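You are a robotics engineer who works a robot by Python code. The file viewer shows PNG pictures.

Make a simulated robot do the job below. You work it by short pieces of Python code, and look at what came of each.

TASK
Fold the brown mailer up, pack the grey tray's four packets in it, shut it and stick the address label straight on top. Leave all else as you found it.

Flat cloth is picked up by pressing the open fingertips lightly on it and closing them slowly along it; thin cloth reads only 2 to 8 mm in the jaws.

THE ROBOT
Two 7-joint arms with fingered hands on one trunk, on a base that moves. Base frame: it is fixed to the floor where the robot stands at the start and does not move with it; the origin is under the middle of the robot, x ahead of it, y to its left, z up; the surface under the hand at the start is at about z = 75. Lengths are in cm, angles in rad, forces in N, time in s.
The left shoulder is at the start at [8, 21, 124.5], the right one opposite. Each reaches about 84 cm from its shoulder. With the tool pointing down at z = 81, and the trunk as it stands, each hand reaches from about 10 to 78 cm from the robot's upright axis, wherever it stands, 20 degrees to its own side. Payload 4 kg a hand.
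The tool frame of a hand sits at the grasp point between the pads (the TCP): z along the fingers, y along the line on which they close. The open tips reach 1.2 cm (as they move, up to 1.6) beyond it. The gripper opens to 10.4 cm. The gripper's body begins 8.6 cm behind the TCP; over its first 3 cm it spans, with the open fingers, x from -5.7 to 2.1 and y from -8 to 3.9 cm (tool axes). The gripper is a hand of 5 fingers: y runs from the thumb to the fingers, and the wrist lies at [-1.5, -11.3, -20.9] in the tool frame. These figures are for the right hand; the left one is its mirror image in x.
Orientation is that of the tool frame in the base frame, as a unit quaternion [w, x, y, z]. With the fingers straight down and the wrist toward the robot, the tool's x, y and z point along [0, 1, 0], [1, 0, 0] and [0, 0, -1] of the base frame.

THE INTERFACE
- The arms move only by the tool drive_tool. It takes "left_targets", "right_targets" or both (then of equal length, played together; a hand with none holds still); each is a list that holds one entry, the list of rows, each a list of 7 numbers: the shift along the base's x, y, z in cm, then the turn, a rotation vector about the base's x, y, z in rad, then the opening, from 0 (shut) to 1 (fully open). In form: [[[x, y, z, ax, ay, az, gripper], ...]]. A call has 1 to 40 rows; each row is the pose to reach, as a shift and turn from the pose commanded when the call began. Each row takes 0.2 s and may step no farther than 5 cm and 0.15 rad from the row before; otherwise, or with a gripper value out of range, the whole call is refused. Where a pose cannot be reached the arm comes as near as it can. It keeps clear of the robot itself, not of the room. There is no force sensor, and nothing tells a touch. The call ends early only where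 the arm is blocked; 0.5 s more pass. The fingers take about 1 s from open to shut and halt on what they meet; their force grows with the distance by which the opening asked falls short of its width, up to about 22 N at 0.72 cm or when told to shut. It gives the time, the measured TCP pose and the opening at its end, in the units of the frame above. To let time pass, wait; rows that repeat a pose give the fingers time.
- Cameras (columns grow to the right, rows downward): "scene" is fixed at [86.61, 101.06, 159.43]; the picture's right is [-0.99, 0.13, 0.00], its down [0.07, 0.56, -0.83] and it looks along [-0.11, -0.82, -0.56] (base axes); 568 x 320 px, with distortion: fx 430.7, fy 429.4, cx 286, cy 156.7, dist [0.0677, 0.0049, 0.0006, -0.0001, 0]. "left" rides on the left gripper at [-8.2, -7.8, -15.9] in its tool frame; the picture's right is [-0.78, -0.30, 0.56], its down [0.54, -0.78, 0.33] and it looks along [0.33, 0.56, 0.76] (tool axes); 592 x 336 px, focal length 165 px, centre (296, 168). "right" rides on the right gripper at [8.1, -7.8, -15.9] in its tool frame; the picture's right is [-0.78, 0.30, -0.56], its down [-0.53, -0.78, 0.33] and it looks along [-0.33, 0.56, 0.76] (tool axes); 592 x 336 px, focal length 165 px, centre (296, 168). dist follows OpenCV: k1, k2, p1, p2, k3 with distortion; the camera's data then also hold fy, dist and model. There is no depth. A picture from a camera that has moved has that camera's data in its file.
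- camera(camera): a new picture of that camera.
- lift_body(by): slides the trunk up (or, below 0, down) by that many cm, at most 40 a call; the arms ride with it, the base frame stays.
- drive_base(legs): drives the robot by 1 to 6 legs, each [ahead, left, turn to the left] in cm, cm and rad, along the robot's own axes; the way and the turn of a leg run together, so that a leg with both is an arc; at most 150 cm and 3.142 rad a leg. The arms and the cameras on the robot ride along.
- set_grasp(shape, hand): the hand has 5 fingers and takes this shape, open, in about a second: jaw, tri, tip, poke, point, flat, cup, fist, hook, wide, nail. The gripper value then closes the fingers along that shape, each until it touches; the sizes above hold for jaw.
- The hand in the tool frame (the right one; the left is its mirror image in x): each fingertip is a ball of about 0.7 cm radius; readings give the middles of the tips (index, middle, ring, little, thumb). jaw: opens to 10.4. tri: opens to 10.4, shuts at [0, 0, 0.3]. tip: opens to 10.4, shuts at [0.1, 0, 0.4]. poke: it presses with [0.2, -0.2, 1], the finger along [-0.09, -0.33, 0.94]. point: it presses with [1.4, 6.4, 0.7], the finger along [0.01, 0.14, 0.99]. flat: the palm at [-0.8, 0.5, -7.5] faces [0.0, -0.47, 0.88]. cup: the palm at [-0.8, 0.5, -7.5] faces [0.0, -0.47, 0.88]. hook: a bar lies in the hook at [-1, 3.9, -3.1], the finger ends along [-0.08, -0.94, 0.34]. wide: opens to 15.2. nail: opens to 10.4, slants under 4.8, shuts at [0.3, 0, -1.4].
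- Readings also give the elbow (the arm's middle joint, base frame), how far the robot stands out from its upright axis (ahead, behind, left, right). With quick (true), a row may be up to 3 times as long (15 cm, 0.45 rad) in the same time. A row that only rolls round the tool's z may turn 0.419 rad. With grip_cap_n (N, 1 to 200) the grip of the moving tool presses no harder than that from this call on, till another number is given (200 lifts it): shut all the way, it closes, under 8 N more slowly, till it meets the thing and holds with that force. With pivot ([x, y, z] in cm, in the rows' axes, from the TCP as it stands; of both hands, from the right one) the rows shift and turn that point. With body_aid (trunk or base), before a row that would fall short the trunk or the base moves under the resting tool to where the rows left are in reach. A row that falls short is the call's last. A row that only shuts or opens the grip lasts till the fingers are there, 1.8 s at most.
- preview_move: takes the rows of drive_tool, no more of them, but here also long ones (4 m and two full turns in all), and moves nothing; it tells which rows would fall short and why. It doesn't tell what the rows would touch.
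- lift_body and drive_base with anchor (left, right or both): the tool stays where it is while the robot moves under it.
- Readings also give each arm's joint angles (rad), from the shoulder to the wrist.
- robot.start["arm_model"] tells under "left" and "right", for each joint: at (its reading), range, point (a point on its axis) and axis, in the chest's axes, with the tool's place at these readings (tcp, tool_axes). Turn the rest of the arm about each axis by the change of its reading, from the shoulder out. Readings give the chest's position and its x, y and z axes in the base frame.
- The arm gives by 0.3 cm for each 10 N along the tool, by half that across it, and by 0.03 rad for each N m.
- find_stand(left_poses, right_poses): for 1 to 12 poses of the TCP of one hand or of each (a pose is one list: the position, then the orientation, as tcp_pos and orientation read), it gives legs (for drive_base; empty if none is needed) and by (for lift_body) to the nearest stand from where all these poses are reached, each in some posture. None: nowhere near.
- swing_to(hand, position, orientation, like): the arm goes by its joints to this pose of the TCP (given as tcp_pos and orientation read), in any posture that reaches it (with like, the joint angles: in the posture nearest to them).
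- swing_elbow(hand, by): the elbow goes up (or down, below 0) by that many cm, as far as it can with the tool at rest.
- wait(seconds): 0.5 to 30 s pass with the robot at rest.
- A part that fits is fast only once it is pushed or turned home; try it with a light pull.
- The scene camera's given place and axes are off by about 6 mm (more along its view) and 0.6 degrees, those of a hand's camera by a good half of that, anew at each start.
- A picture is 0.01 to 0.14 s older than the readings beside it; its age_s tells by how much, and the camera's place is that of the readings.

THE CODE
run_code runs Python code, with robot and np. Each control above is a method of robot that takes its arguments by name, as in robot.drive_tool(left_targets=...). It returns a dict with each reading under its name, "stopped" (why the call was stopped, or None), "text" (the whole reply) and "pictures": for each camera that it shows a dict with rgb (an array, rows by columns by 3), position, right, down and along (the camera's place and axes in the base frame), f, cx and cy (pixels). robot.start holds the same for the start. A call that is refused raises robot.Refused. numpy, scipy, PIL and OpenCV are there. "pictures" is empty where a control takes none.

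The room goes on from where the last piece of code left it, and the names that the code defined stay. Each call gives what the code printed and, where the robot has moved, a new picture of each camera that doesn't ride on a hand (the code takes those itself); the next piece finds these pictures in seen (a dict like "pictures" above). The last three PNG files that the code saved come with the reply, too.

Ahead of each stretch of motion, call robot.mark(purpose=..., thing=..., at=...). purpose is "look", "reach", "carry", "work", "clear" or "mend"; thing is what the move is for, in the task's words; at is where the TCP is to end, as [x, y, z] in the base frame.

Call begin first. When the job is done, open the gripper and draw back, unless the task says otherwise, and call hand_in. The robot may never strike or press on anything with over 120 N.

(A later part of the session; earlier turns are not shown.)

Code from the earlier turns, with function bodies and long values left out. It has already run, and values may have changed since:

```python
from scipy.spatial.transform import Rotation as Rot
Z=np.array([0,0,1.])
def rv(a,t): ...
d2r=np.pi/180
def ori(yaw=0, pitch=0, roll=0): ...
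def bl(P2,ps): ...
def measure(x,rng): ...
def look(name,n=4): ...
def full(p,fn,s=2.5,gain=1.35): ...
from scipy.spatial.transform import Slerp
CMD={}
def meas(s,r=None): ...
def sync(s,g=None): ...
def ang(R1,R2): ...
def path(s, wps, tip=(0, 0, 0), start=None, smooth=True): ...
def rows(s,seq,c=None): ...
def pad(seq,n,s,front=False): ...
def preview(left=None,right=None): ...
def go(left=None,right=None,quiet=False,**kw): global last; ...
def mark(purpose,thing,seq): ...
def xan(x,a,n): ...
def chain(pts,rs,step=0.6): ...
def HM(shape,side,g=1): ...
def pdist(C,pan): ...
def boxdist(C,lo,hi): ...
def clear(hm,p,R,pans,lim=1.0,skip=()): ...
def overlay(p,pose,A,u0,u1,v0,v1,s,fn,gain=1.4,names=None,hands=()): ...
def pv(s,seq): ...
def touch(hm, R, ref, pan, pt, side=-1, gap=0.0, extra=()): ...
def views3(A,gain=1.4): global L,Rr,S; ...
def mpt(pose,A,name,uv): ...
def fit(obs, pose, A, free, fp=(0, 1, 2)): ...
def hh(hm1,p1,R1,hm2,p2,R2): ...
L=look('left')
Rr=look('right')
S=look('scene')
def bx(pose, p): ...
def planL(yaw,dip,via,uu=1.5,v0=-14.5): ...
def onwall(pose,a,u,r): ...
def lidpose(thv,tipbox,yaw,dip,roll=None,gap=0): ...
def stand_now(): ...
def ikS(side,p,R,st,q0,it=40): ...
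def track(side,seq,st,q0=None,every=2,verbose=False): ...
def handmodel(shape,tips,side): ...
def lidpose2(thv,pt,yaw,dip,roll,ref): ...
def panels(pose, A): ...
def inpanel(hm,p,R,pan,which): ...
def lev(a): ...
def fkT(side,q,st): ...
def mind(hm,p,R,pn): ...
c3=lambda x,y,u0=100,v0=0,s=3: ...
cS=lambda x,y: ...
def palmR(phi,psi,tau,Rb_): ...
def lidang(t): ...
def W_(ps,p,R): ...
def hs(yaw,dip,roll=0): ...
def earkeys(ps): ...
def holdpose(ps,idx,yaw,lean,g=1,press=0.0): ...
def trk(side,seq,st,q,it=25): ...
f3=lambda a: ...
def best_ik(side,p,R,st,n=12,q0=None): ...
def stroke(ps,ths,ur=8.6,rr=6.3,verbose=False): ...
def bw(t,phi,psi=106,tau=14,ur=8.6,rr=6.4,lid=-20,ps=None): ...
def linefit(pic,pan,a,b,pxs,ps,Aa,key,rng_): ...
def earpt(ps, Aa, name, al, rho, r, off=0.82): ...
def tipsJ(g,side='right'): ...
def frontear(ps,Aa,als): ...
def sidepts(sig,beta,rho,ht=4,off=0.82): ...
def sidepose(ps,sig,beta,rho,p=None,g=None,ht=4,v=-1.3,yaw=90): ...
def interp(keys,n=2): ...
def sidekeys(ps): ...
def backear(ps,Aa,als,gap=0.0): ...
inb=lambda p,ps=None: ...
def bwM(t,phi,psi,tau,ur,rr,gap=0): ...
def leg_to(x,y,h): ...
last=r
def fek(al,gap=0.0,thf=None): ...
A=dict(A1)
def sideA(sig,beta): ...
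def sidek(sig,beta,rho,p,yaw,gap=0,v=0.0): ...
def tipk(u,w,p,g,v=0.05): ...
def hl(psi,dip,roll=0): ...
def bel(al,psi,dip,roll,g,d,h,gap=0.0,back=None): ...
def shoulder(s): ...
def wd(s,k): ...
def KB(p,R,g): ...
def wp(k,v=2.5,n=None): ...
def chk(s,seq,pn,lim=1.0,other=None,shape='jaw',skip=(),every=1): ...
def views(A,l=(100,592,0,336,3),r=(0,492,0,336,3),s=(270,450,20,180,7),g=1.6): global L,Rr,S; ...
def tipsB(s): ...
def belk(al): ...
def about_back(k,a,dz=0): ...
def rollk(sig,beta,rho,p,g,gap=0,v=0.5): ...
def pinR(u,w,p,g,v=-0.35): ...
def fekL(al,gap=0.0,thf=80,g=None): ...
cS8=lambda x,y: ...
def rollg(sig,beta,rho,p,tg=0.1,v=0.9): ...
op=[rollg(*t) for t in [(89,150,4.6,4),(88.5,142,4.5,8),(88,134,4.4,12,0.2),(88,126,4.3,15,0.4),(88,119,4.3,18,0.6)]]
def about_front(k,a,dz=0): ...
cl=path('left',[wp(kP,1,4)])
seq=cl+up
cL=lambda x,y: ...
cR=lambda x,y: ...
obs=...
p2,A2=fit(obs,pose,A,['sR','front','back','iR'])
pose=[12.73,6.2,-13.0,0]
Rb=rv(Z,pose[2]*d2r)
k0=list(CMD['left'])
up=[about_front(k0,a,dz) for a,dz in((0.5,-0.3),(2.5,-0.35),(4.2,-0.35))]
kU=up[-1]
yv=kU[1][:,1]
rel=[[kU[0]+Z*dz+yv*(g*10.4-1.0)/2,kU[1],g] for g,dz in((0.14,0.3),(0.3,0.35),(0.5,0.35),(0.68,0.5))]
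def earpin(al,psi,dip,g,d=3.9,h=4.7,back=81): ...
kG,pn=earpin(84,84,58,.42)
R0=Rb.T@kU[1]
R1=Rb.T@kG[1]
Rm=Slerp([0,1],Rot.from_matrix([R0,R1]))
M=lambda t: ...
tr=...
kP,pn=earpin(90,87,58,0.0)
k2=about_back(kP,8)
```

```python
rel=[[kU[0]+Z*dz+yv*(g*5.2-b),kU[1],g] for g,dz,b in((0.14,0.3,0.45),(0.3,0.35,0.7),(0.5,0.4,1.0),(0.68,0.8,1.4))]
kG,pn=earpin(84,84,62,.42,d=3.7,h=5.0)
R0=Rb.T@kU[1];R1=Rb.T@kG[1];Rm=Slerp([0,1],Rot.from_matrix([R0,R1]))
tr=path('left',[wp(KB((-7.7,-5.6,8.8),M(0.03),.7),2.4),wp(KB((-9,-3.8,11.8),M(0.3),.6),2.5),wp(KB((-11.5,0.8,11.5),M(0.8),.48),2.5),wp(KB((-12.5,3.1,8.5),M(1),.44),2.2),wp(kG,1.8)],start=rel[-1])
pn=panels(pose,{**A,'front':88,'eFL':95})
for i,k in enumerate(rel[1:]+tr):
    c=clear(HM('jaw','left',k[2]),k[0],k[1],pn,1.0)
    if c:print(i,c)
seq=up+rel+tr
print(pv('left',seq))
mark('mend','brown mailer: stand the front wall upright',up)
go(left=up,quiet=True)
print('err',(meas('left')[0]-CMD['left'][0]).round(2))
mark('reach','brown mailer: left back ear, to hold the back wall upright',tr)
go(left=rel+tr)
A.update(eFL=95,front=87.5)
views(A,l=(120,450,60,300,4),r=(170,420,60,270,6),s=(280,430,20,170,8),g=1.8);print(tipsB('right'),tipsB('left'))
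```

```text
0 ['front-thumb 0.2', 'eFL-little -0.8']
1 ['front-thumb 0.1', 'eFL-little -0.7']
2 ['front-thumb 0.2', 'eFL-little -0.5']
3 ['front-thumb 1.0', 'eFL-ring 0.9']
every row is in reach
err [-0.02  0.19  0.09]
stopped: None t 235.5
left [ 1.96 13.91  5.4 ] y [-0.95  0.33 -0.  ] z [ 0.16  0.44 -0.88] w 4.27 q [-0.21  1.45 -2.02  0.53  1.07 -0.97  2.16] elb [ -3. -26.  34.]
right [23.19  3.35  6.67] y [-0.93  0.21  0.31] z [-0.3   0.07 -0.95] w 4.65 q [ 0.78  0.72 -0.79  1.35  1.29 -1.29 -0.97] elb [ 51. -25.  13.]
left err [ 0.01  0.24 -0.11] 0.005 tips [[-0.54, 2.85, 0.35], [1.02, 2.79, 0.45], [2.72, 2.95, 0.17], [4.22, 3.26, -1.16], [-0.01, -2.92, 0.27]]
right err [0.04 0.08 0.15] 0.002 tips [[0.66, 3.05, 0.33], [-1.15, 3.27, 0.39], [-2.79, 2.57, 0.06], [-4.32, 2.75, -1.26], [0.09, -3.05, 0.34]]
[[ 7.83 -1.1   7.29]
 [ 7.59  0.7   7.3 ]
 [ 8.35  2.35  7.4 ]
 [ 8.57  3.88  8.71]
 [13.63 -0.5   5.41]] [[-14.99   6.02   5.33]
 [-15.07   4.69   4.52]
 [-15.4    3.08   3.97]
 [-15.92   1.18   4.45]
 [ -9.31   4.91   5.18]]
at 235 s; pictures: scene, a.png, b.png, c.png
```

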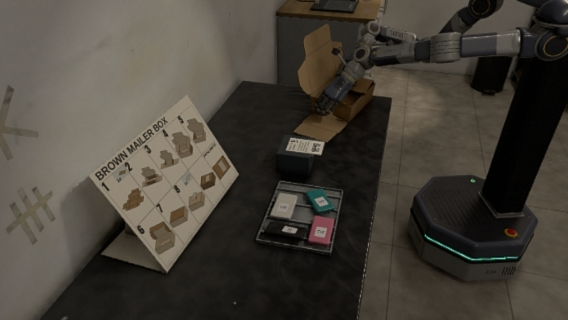

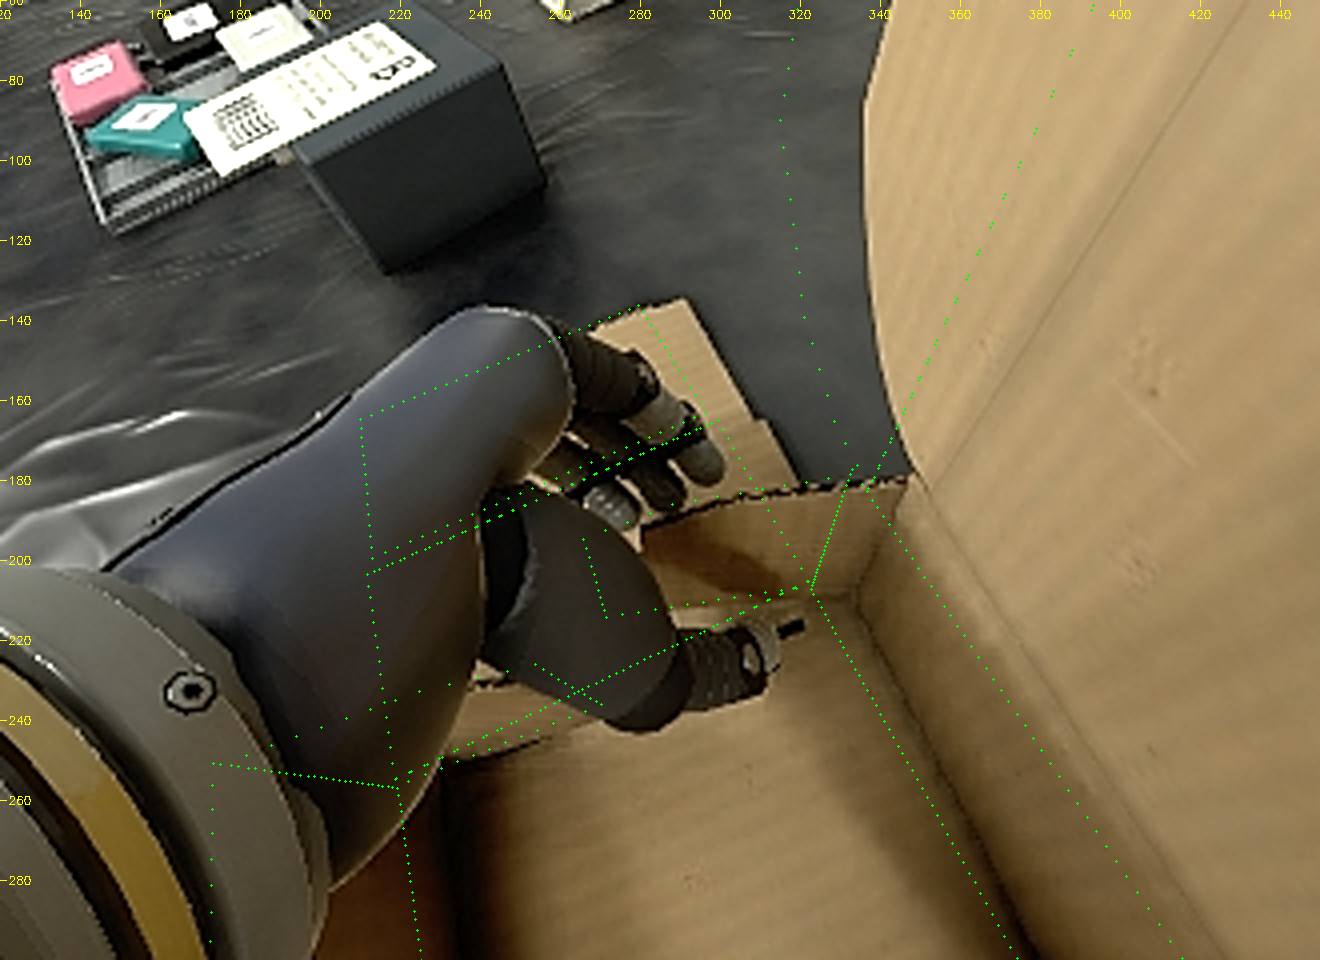

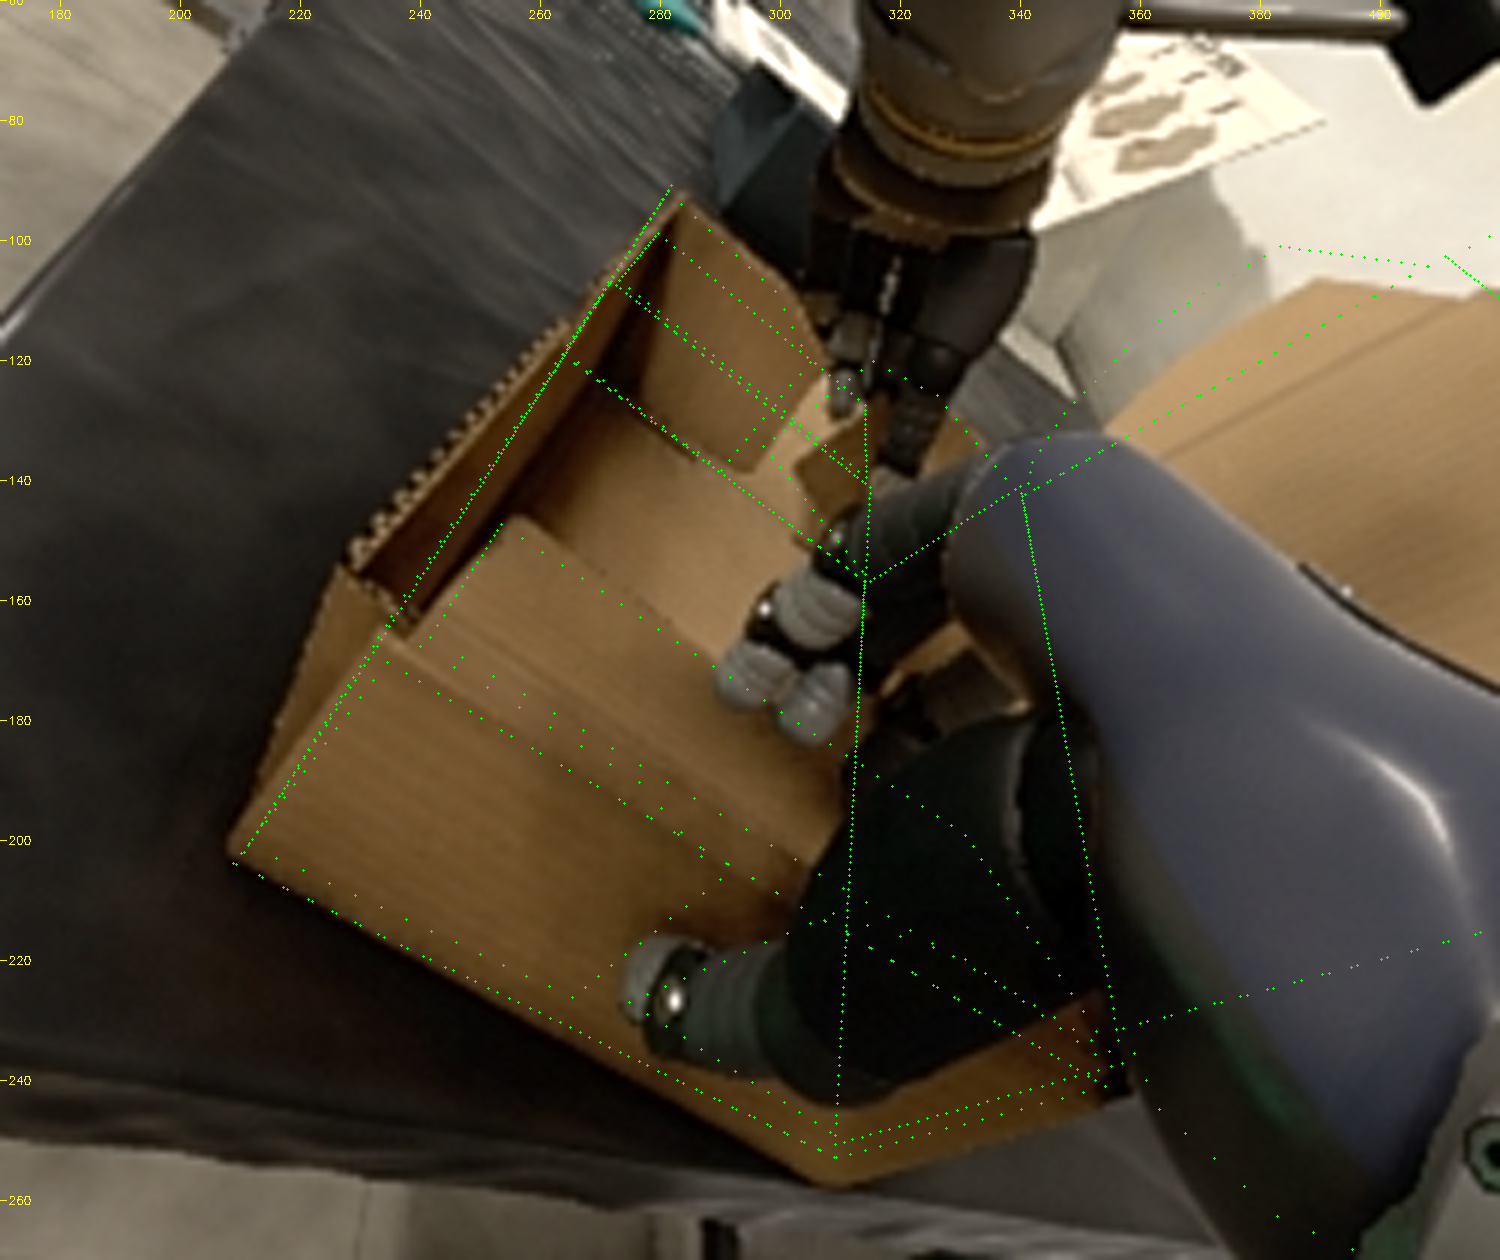

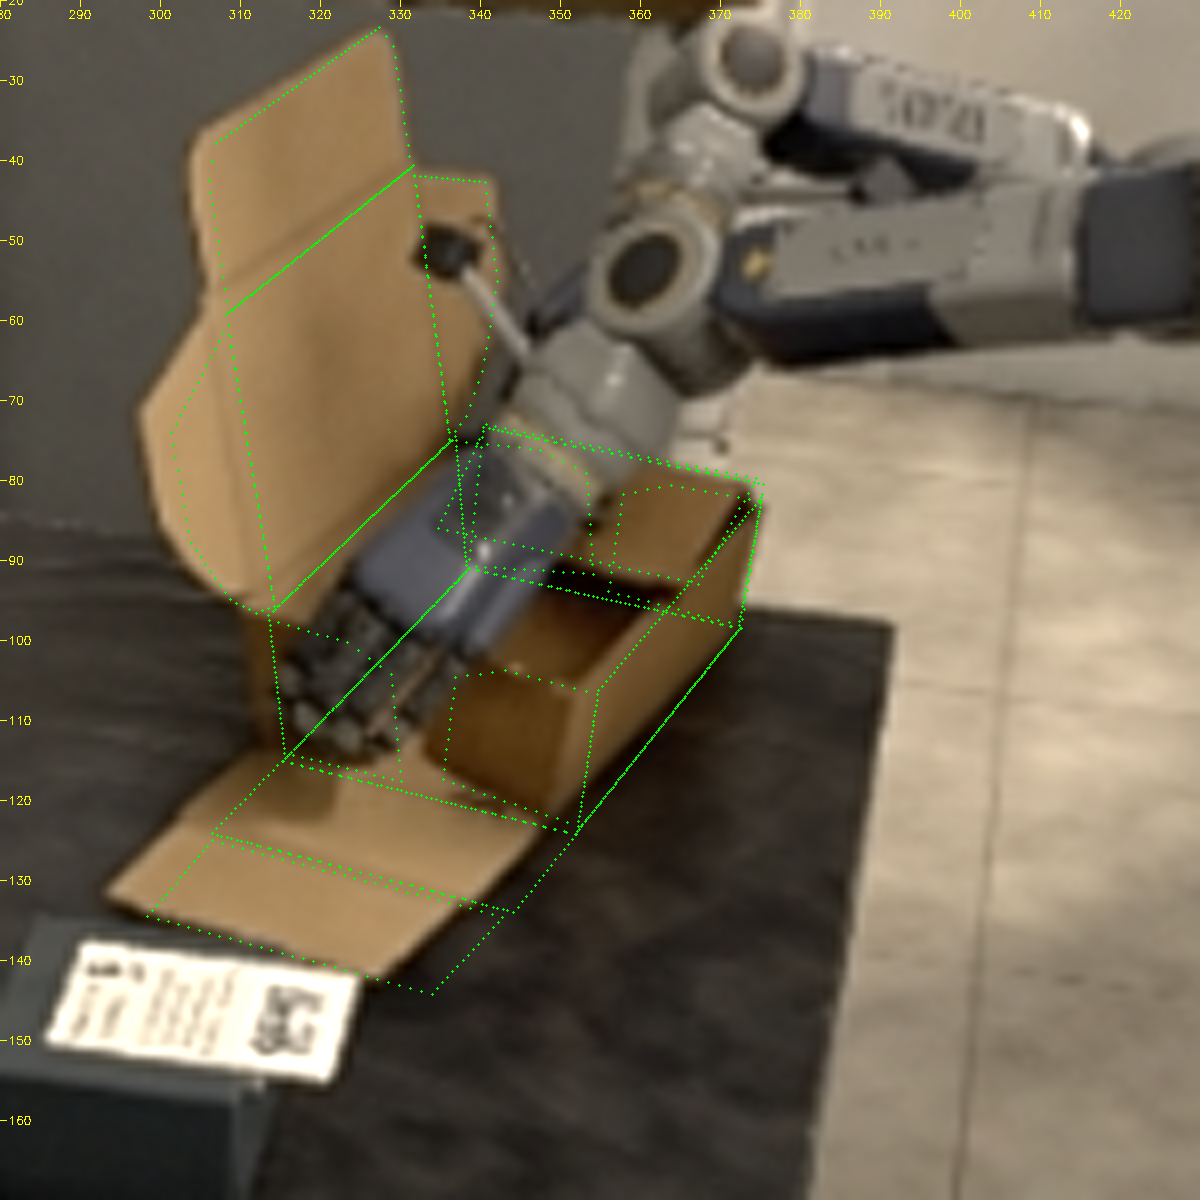

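```python
cL=lambda x,y:(120+x/4,60+y/4)
obs=[(Rr,'sR',(12.1,-7.75),cR(228,855)),(Rr,'sR',(20.1,-7.75),cR(385,630)),(Rr,'front',(11.8,-15.43),cR(355,555)),(Rr,'sR',(12.1,7.75),cR(830,1190)),(Rr,'iR',(28.28,-7.1),cR(512,513)),(Rr,'front',(-11.8,-15.43),cR(682,188)),(Rr,'eFL',(-19.1,-8),cR(752,473)),(Rr,'eBL',(-19.1,8),cR(793,470)),
(L,'iL',(-28.28,7.1),cL(685,298)),(L,'sL',(-20.1,7.75),cL(766,422)),(L,'base',(-11.8,7.7),cL(856,595)),(L,'back',(-11.8,15.45),cL(910,478)),(L,'eBL',(-16.6,14.9),cL(720,500)),
(S,'tuck',(9.9,37.6),cS8(385,38)),(S,'tuck',(-9.9,37.6),cS8(196,145)),(S,'iL',(-28.28,7.1),cS8(106,893)),(S,'iL',(-28.28,-7.1),cS8(387,977))]
p2,A2=fit(obs,pose,A,['sR','front','back','iR','eFL','eBL'])
_=fit([o for o in obs if o[0] is Rr],p2,A2,['sR','front','iR','eFL'],fp=(0,1))
pose=list(p2);A=dict(A2);Rb=rv(Z,pose[2]*d2r)
print(tipsB('right'),tipsB('left'),inb(CMD['left'][0]))
def fpin(al,psi,dip,g,d=5.0,h=4.8,front=82):
    pn=panels(pose,{**A,'front':front,'eFL':al});Rp,t,_=pn['eFL']
    return [Rp@np.array([-11.8-d,-7.7-h,0])+t,Rb@hl(psi,dip),g]
pn=panels(pose,A)
kF=fpin(A['eFL'],88,62,.3);print(inb(kF[0]))
mv=path('left',[wp(KB((-11.9,-0.3,5.8),hl(88,62),.42),2.0),wp(kF,1.8)])
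chk('left',mv,pn,1.3,(HM('jaw','right',.47),*meas('right')))
kFc=fpin(A['eFL'],88,62,0.05);k2=about_front(kFc,8)
print(clear(HM('jaw','left',0.05),kFc[0],kFc[1],pn,1.3),clear(HM('jaw','left',0.05),k2[0],k2[1],panels(pose,{**A,'front':90}),1.3),hh(HM('jaw','left',0.05),k2[0],k2[1],HM('jaw','right',.47),*meas('right')))
print(pv('left',mv+[k2]))
```

```text
pose [ 13.08   6.61 -16.57   0.  ] {'sR': np.float64(86.3), 'front': np.float64(82.3), 'back': np.float64(80.8), 'iR': np.float64(64.9), 'eFL': np.float64(91.6), 'eBL': np.float64(75.5)} res [ 0.  -1.3 -0.2 -0.2 -2.1  2.8 -0.7 -1.   0.7  0.5  0.5  1.3  0.5  0.2
 -0.7 -0.2  0.2 -0.1 -0.9 -1.1 -1.1 -0.5  0.1 -0.8  1.5 -0.3  1.2 -2.
  0.5 -0.6  0.8  0.5 -0.3  0.7]
pose [ 13.02   6.65 -16.57   0.  ] {'sR': np.float64(85.8), 'front': np.float64(82.1), 'iR': np.float64(65.4), 'eFL': np.float64(92.5)} res [ 0.5 -1.8 -0.  -0.  -1.8  2.3 -0.6 -1.5  0.8  0.6  0.5  1.2  0.5  0.2
 -0.6 -0.3]
[[ 7.66 -1.11  7.29]
 [ 7.31  0.68  7.3 ]
 [ 7.96  2.37  7.4 ]
 [ 8.09  3.91  8.71]
 [13.41 -0.14  5.41]] [[-15.56   4.58   5.33]
 [-15.56   3.25   4.52]
 [-15.79   1.62   3.97]
 [-16.18  -0.31   4.45]
 [ -9.82   3.82   5.18]] [-12.68640741   3.58251599   5.51407846]
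[-11.66376499  -3.41852882   5.44889388]
0 [-12.3   1.7   5.7] wd 54.7 ['eBL-middle 0.7'] wrist/index 11.2
1 [-11.9  -0.1   5.8] wd 52.9 ['eBL-index 0.6'] wrist/index 11.8
2 [-11.7  -1.8   5.7] wd 51.3 [] wrist/index 12.5
3 [-11.7  -3.4   5.4] wd 49.8 [] wrist/index 13.3
['front-little 0.6', 'eFL-index 0.1'] ['front-little 0.6', 'eFL-index 0.1'] wrist/index 12.0
every row is in reach
at 235 s; pictures: scene
```

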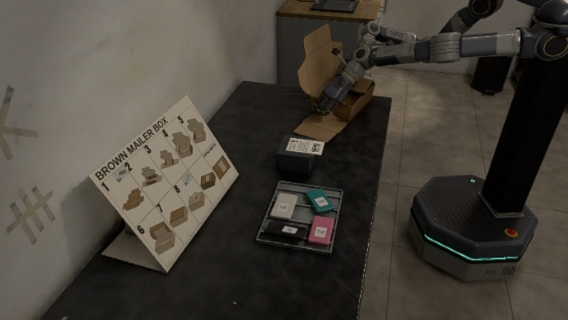

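```python
mv=path('left',[wp(KB((-12.5,-0.2,5.7),hl(87,62),.42),2.0),wp(kF,1.8)])
kP=fpin(A['eFL'],88,62,0.0);kP[0]=kP[0]+kP[1][:,1]*0.1
cl=[[kP[0],kP[1],g] for g in(.15,0.0,0.0)]
mark('mend','brown mailer: stand the front wall upright by its left ear',cl)
go(left=mv+cl,quiet=True,grip_cap_n=14)
print(last['left_gripper_width'],tipsB('left'))
up=[about_front(kP,a,dz) for a,dz in((1.5,-0.1),(4,-0.15),(6.5,-0.15),(8.3,-0.15))]
go(left=up)
A.update(front=90)
views(A,l=(120,450,60,300,4),r=(170,420,60,270,6),s=(280,430,20,170,8),g=1.8);print(tipsB('right'),tipsB('left'))
```

```text
0.25 [[-12.25  -2.78   5.38]
 [-12.32  -4.18   4.61]
 [-12.12  -5.84   4.1 ]
 [-12.22  -7.72   4.5 ]
 [-11.03  -3.36   5.27]]
stopped: None t 240.1
left [1.08 7.46 4.73] y [-0.95  0.32 -0.01] z [ 0.12  0.31 -0.94] w 0.22 q [-0.08  1.54 -2.08  0.85  1.12 -1.13  2.22] elb [ -7. -27.  36.]
right [23.31  3.45  6.65] y [-0.93  0.21  0.31] z [-0.3   0.07 -0.95] w 4.65 q [ 0.78  0.72 -0.79  1.36  1.29 -1.29 -0.96] elb [ 51. -25.  13.]
left err [0.04 0.07 0.11] 0.007 tips [[-0.72, 0.6, 0.44], [1.1, 0.52, 0.31], [2.8, 0.35, 0.02], [4.32, 0.34, -1.24], [-0.11, -0.74, 0.19]]
right err [0.16 0.18 0.13] 0.002 tips [[0.66, 3.05, 0.33], [-1.15, 3.27, 0.39], [-2.79, 2.57, 0.06], [-4.32, 2.75, -1.26], [-0.04, -3.26, 0.26]]
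[[ 7.75 -0.98  7.27]
 [ 7.39  0.81  7.28]
 [ 8.05  2.5   7.38]
 [ 8.18  4.04  8.69]
 [13.71  0.13  5.4 ]] [[-12.31  -1.76   4.55]
 [-12.3   -3.52   4.07]
 [-12.19  -5.23   3.77]
 [-12.26  -7.08   4.45]
 [-11.    -2.47   4.59]]
at 240 s; pictures: scene, a.png, b.png, c.png
```

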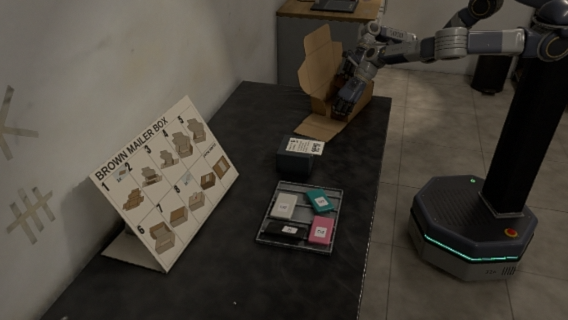

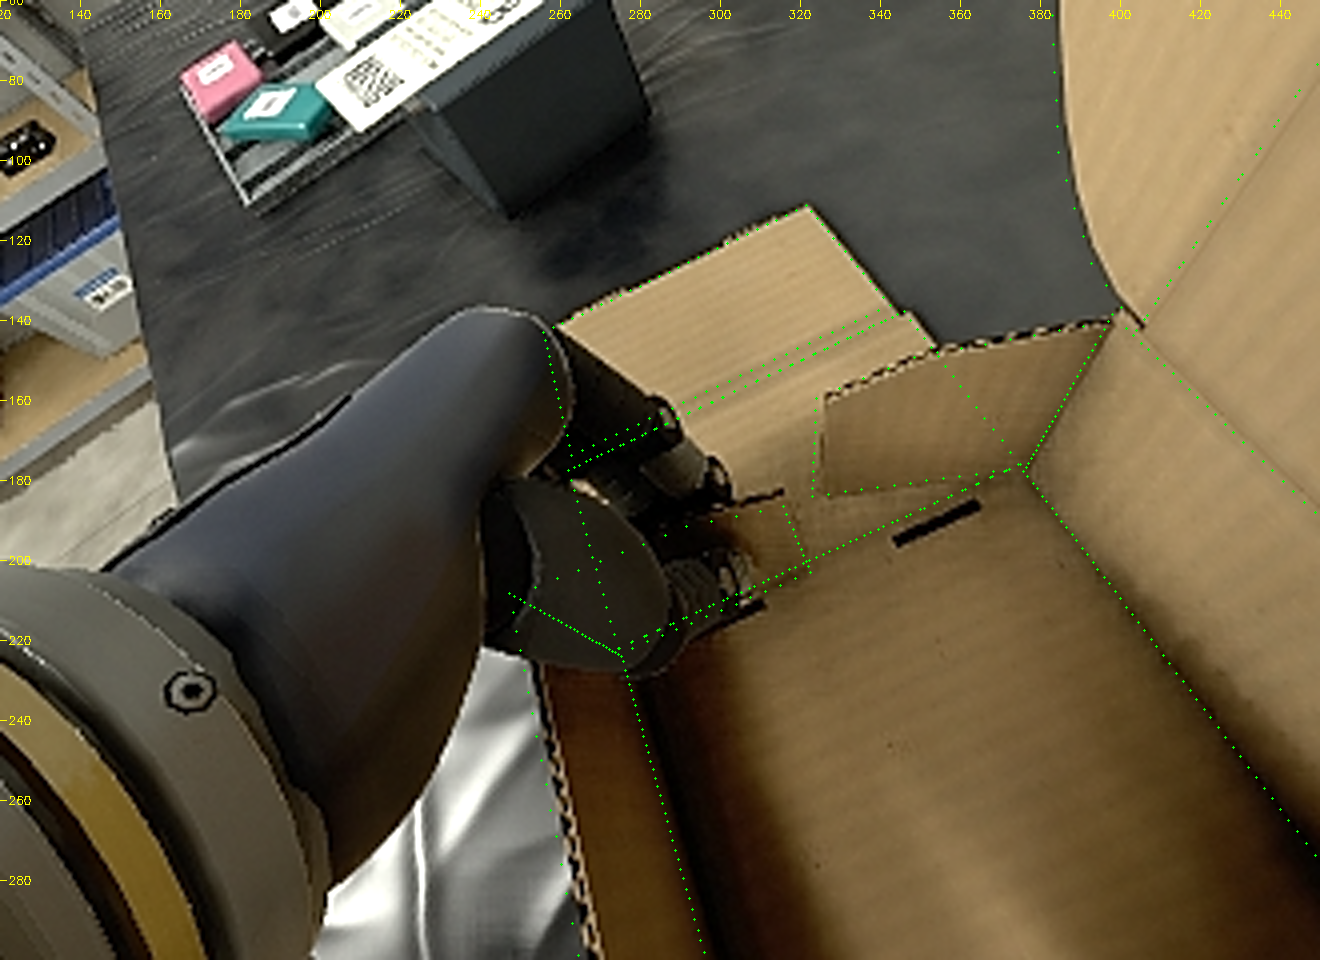

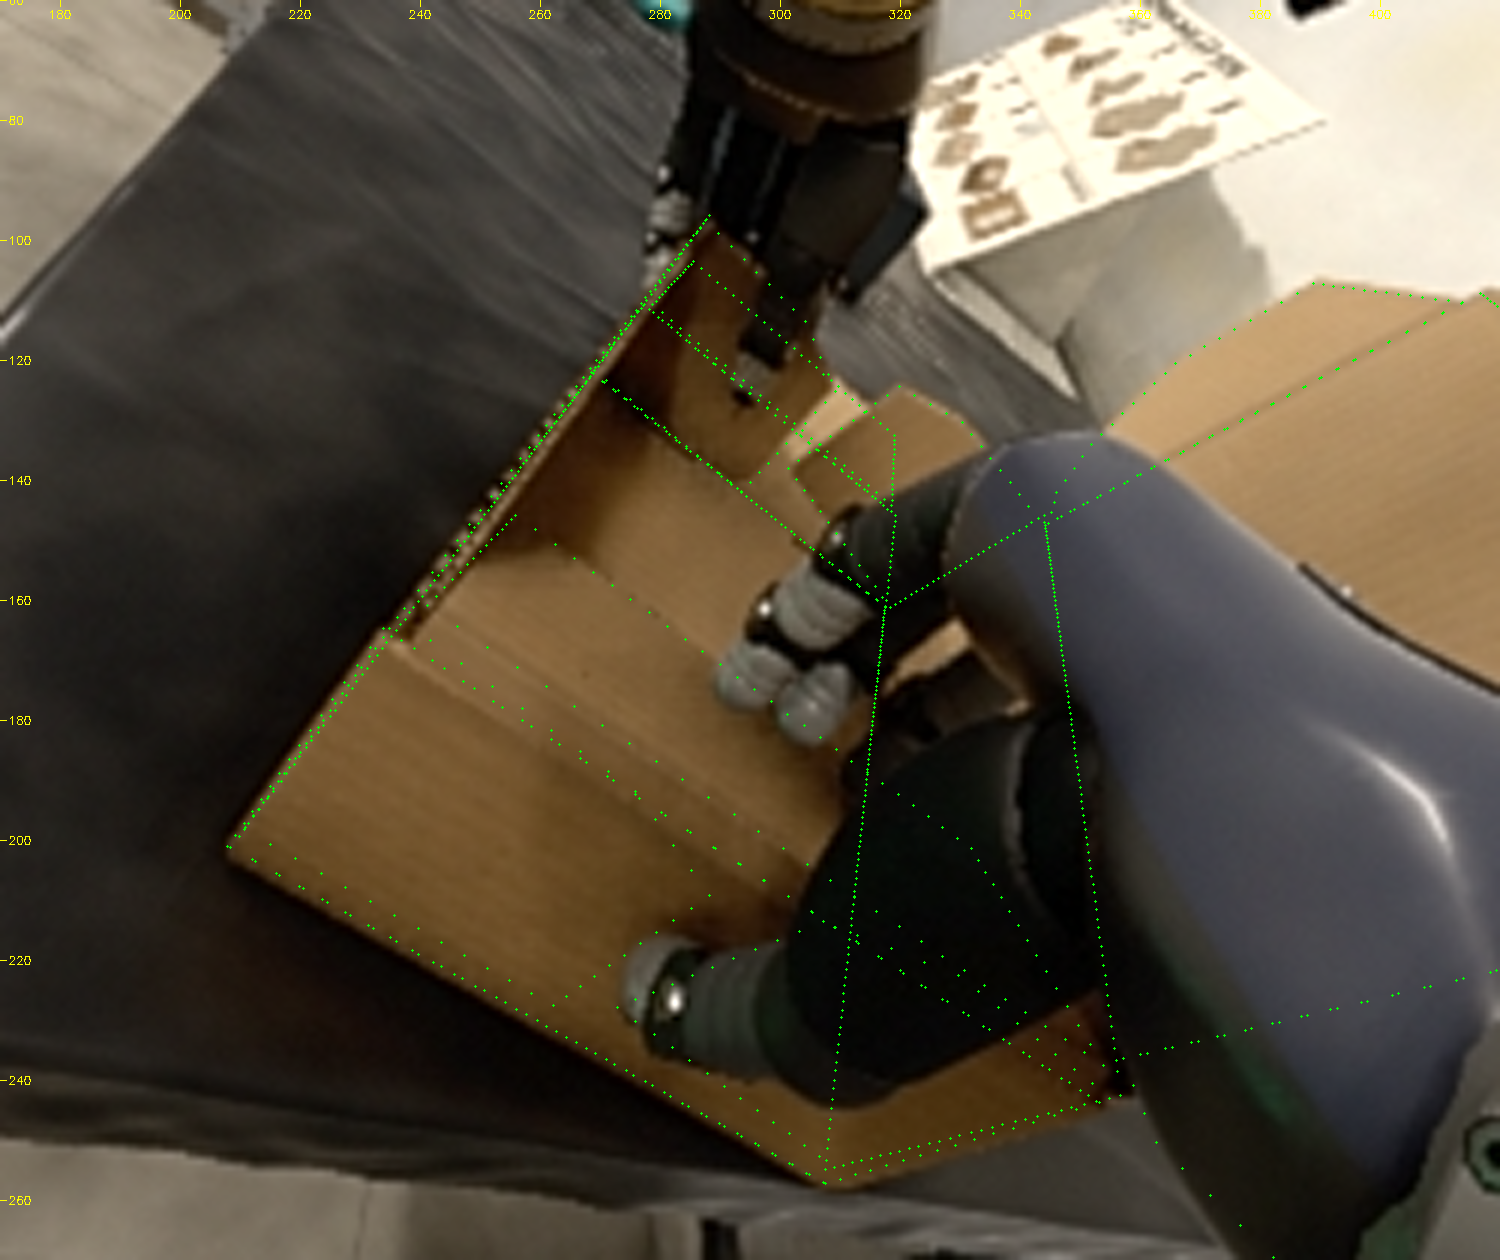

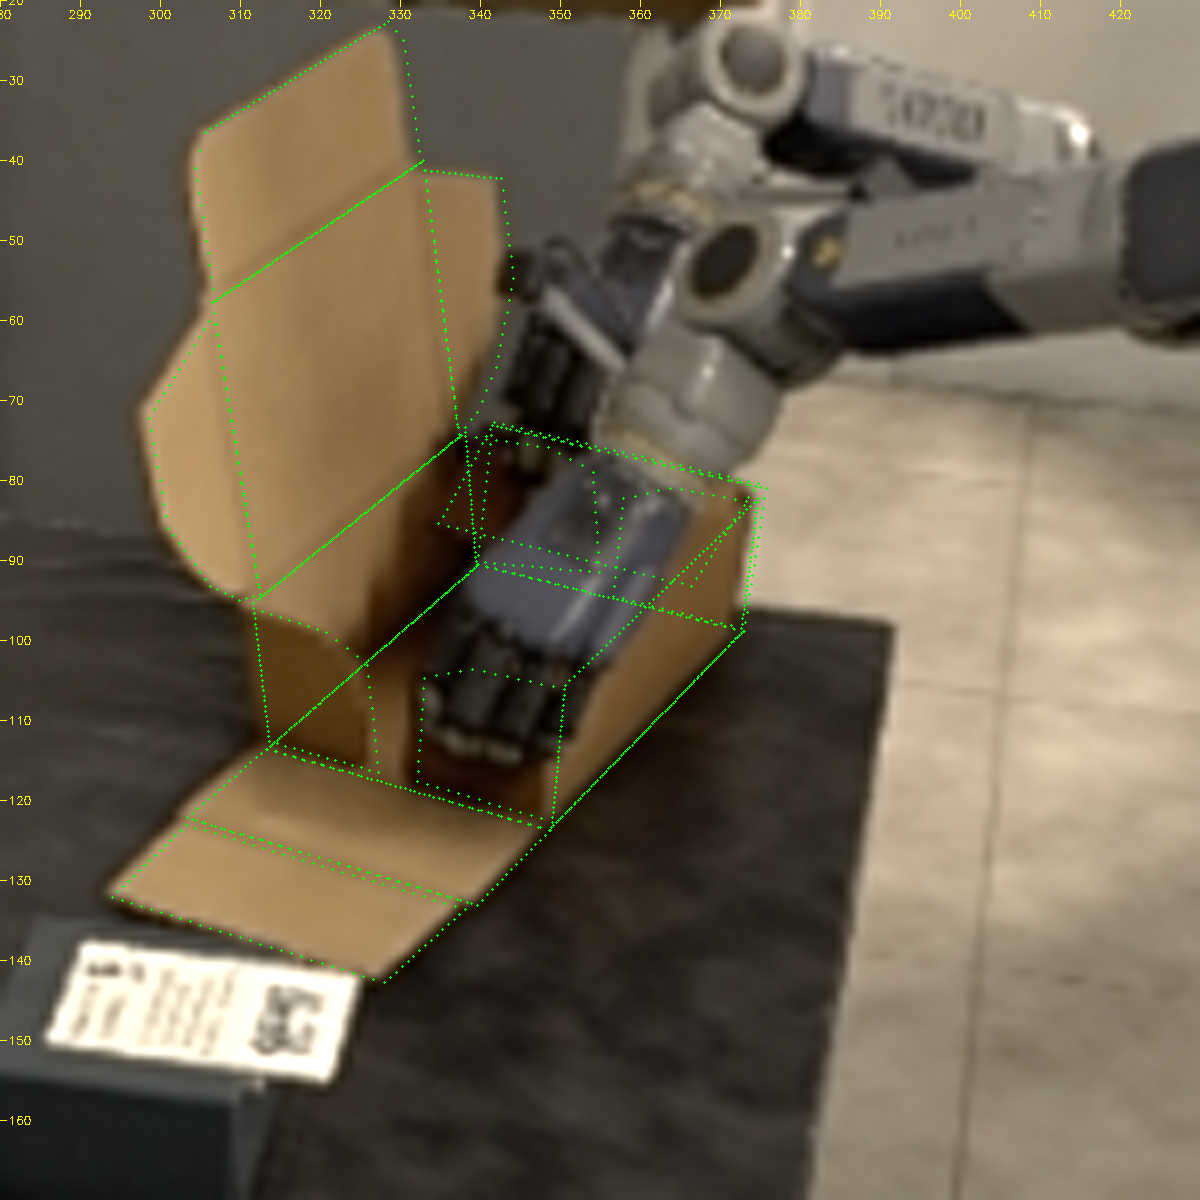

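```python
A.update(front=88,eFL=92)
kG,pn=earpin(84,85,66,.42,d=3.9,h=5.2,back=80.8)
kP,pn=earpin(90,87,66,0.0,d=3.9,h=5.2,back=80.8);kP[0]=kP[0]+kP[1][:,1]*0.1
k0=list(CMD['left'])
sl=[[k0[0]+Z*0.12,k0[1],.15],[k0[0]+Z*0.3,k0[1],.32]]
sl+=path('left',[wp(KB((-12.4,0.2,5.6),hl(86,68),.45),1.6),wp(kG,1.8)],start=sl[-1])
pn=panels(pose,A);hmR_=HM('jaw','right',.47)
chk('left',sl,pn,1.3,(hmR_,*meas('right')))
k2=about_back(kP,9)
print(clear(HM('jaw','left',0.05),k2[0],k2[1],panels(pose,{**A,'back':90,'eBL':90}),1.8),hh(HM('jaw','left',0.05),k2[0],k2[1],hmR_,*meas('right')))
print(pv('left',sl+[kP,k2]))
cl_=[rollg(*t,v=0.6) for t in [(87,122,4.4,17,0.3),(88,130,4.5,14,0.1),(89,139,4.7,11,0),(90,148,4.9,8,0),(90,157,5.1,5,0),(90,166,5.3,3,0),(90,174,5.5,1,0),(90,180,5.6,0,0)]]
for k in cl_:
    tp=np.array([inb(k[0]+k[1]@x) for x in tipsJ(k[2])]);print(inb(k[0]).round(2),round(k[2],2),tp[1].round(2),tp[4].round(2),hh(HM('jaw','left',0.05),k2[0],k2[1],HM('jaw','right',k[2]),k[0],k[1]),clear(HM('jaw','right',k[2]),k[0],k[1],panels(pose,{**A,'back':90}),2.5,skip=('iR','tR','sR','eFR','eBR')))
print(pv('right',cl_),inb(CMD['right'][0]))
```

```text
0 [-11.8  -2.7   4.7] wd 52.8 ['front-little 1.2', 'eFL-thumb 0.6'] wrist/index 12.1
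1 [-11.8  -2.7   4.9] wd 52.8 [] wrist/index 12.2
2 [-12.1  -1.4   5.3] wd 53.6 [] wrist/index 12.2
3 [-12.4  -0.    5.6] wd 54.4 ['eBL-index 0.9'] wrist/index 12.1
4 [-12.5   1.4   5.7] wd 55.6 ['eBL-index 1.2'] wrist/index 11.8
5 [-12.4   3.    5.7] wd 56.8 ['eBL-middle 1.2'] wrist/middle 11.2
6 [-12.2   4.7   5.8] wd 58.2 ['eBL-ring 1.2'] wrist/middle 10.5
['eFL-little 1.0', 'eBL-thumb 0.1'] wrist/index 10.0
every row is in reach
[10.69 -0.5   6.42] 0.43 [7.75 0.6  6.9 ] [13.53 -0.5   5.28] wrist/index 10.1 []
[10.53 -0.5   5.88] 0.39 [7.78 0.6  6.15] [13.22 -0.5   4.94] wrist/palm 10.0 []
[10.48 -0.5   5.19] 0.35 [7.91 0.6  5.28] [13.03 -0.5   4.42] wrist/palm 10.0 []
[10.58 -0.5   4.52] 0.31 [8.21 0.6  4.45] [12.95 -0.5   3.92] wrist/palm 10.1 []
[10.83 -0.5   3.97] 0.26 [8.74 0.6  3.75] [12.95 -0.5   3.51] wrist/palm 10.3 []
[11.15 -0.5   3.44] 0.2 [9.41 0.6  3.13] [12.95 -0.5   3.07] wrist/palm 10.7 ['base-middle 2.3', 'table-thumb 2.5']
[11.48 -0.5   3.02] 0.13 [10.09  0.6   2.65] [12.95 -0.5   2.71] wrist/palm 11.0 ['base-middle 1.8', 'table-middle 2.0']
[11.75 -0.5   2.8 ] 0.08 [10.66  0.6   2.4 ] [12.95 -0.5   2.51] wrist/palm 11.2 ['base-middle 1.6', 'table-middle 1.8']
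every row is in reach [10.59906334 -0.33078799  6.52175364]
at 240 s; pictures: scene
```

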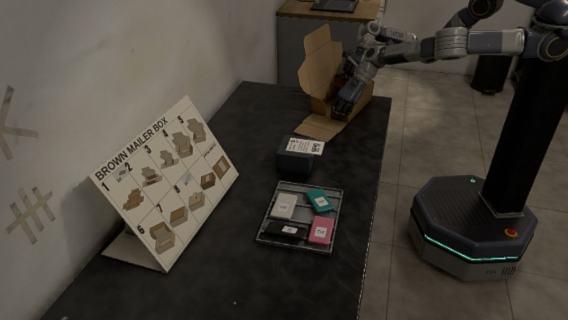

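```python
mid=[(kG[0]+kP[0])/2,kP[1],0.2]
cl=[mid,[kP[0],kP[1],0.0],[kP[0],kP[1],0.0]]
mark('work','brown mailer: hold the back wall upright by its left ear',cl)
go(left=sl+cl,quiet=True,grip_cap_n=14)
print(last['left_gripper_width'],tipsB('left'))
up=[about_back(kP,a,dz) for a,dz in((2,-0.05),(4.5,-0.1),(7,-0.1),(9,-0.1))]
go(left=up)
A.update(back=90,eBL=90)
views(A,l=(120,450,60,300,4),r=(170,420,60,270,6),s=(280,430,20,170,8),g=1.8);print(tipsB('right'),tipsB('left'))
```

```text
0.17 [[-12.16   5.35   5.53]
 [-12.38   3.89   4.8 ]
 [-12.41   2.2    4.41]
 [-12.35   0.39   5.05]
 [-10.94   4.77   5.45]]
stopped: None t 244.4
left [ 2.82 13.67  5.14] y [-0.94  0.34  0.01] z [ 0.17  0.51 -0.84] w 0.14 q [-0.18  1.47 -2.12  0.65  1.01 -0.92  2.36] elb [ -4. -26.  35.]
right [23.28  3.48  6.68] y [-0.93  0.21  0.31] z [-0.3   0.07 -0.95] w 4.64 q [ 0.78  0.72 -0.79  1.35  1.29 -1.28 -0.97] elb [ 52. -25.  13.]
left err [ 0.04 -0.02  0.02] 0.007 tips [[-0.7, 0.54, 0.24], [1.13, 0.42, 0.31], [2.71, 0.43, -0.03], [4.31, 0.27, -1.23], [-0.04, -0.83, 0.18]]
right err [0.14 0.2  0.16] 0.002 tips [[0.66, 3.05, 0.33], [-1.15, 3.27, 0.39], [-2.79, 2.57, 0.06], [-4.32, 2.75, -1.26], [0.04, -3.07, 0.27]]
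[[ 7.72 -0.96  7.3 ]
 [ 7.37  0.83  7.31]
 [ 8.02  2.52  7.41]
 [ 8.15  4.06  8.72]
 [13.51  0.06  5.48]] [[-12.35   4.58   5.32]
 [-12.32   3.07   4.27]
 [-12.42   1.56   3.71]
 [-12.37  -0.44   3.85]
 [-11.02   3.92   5.  ]]
at 244 s; pictures: scene, a.png, b.png, c.png
```

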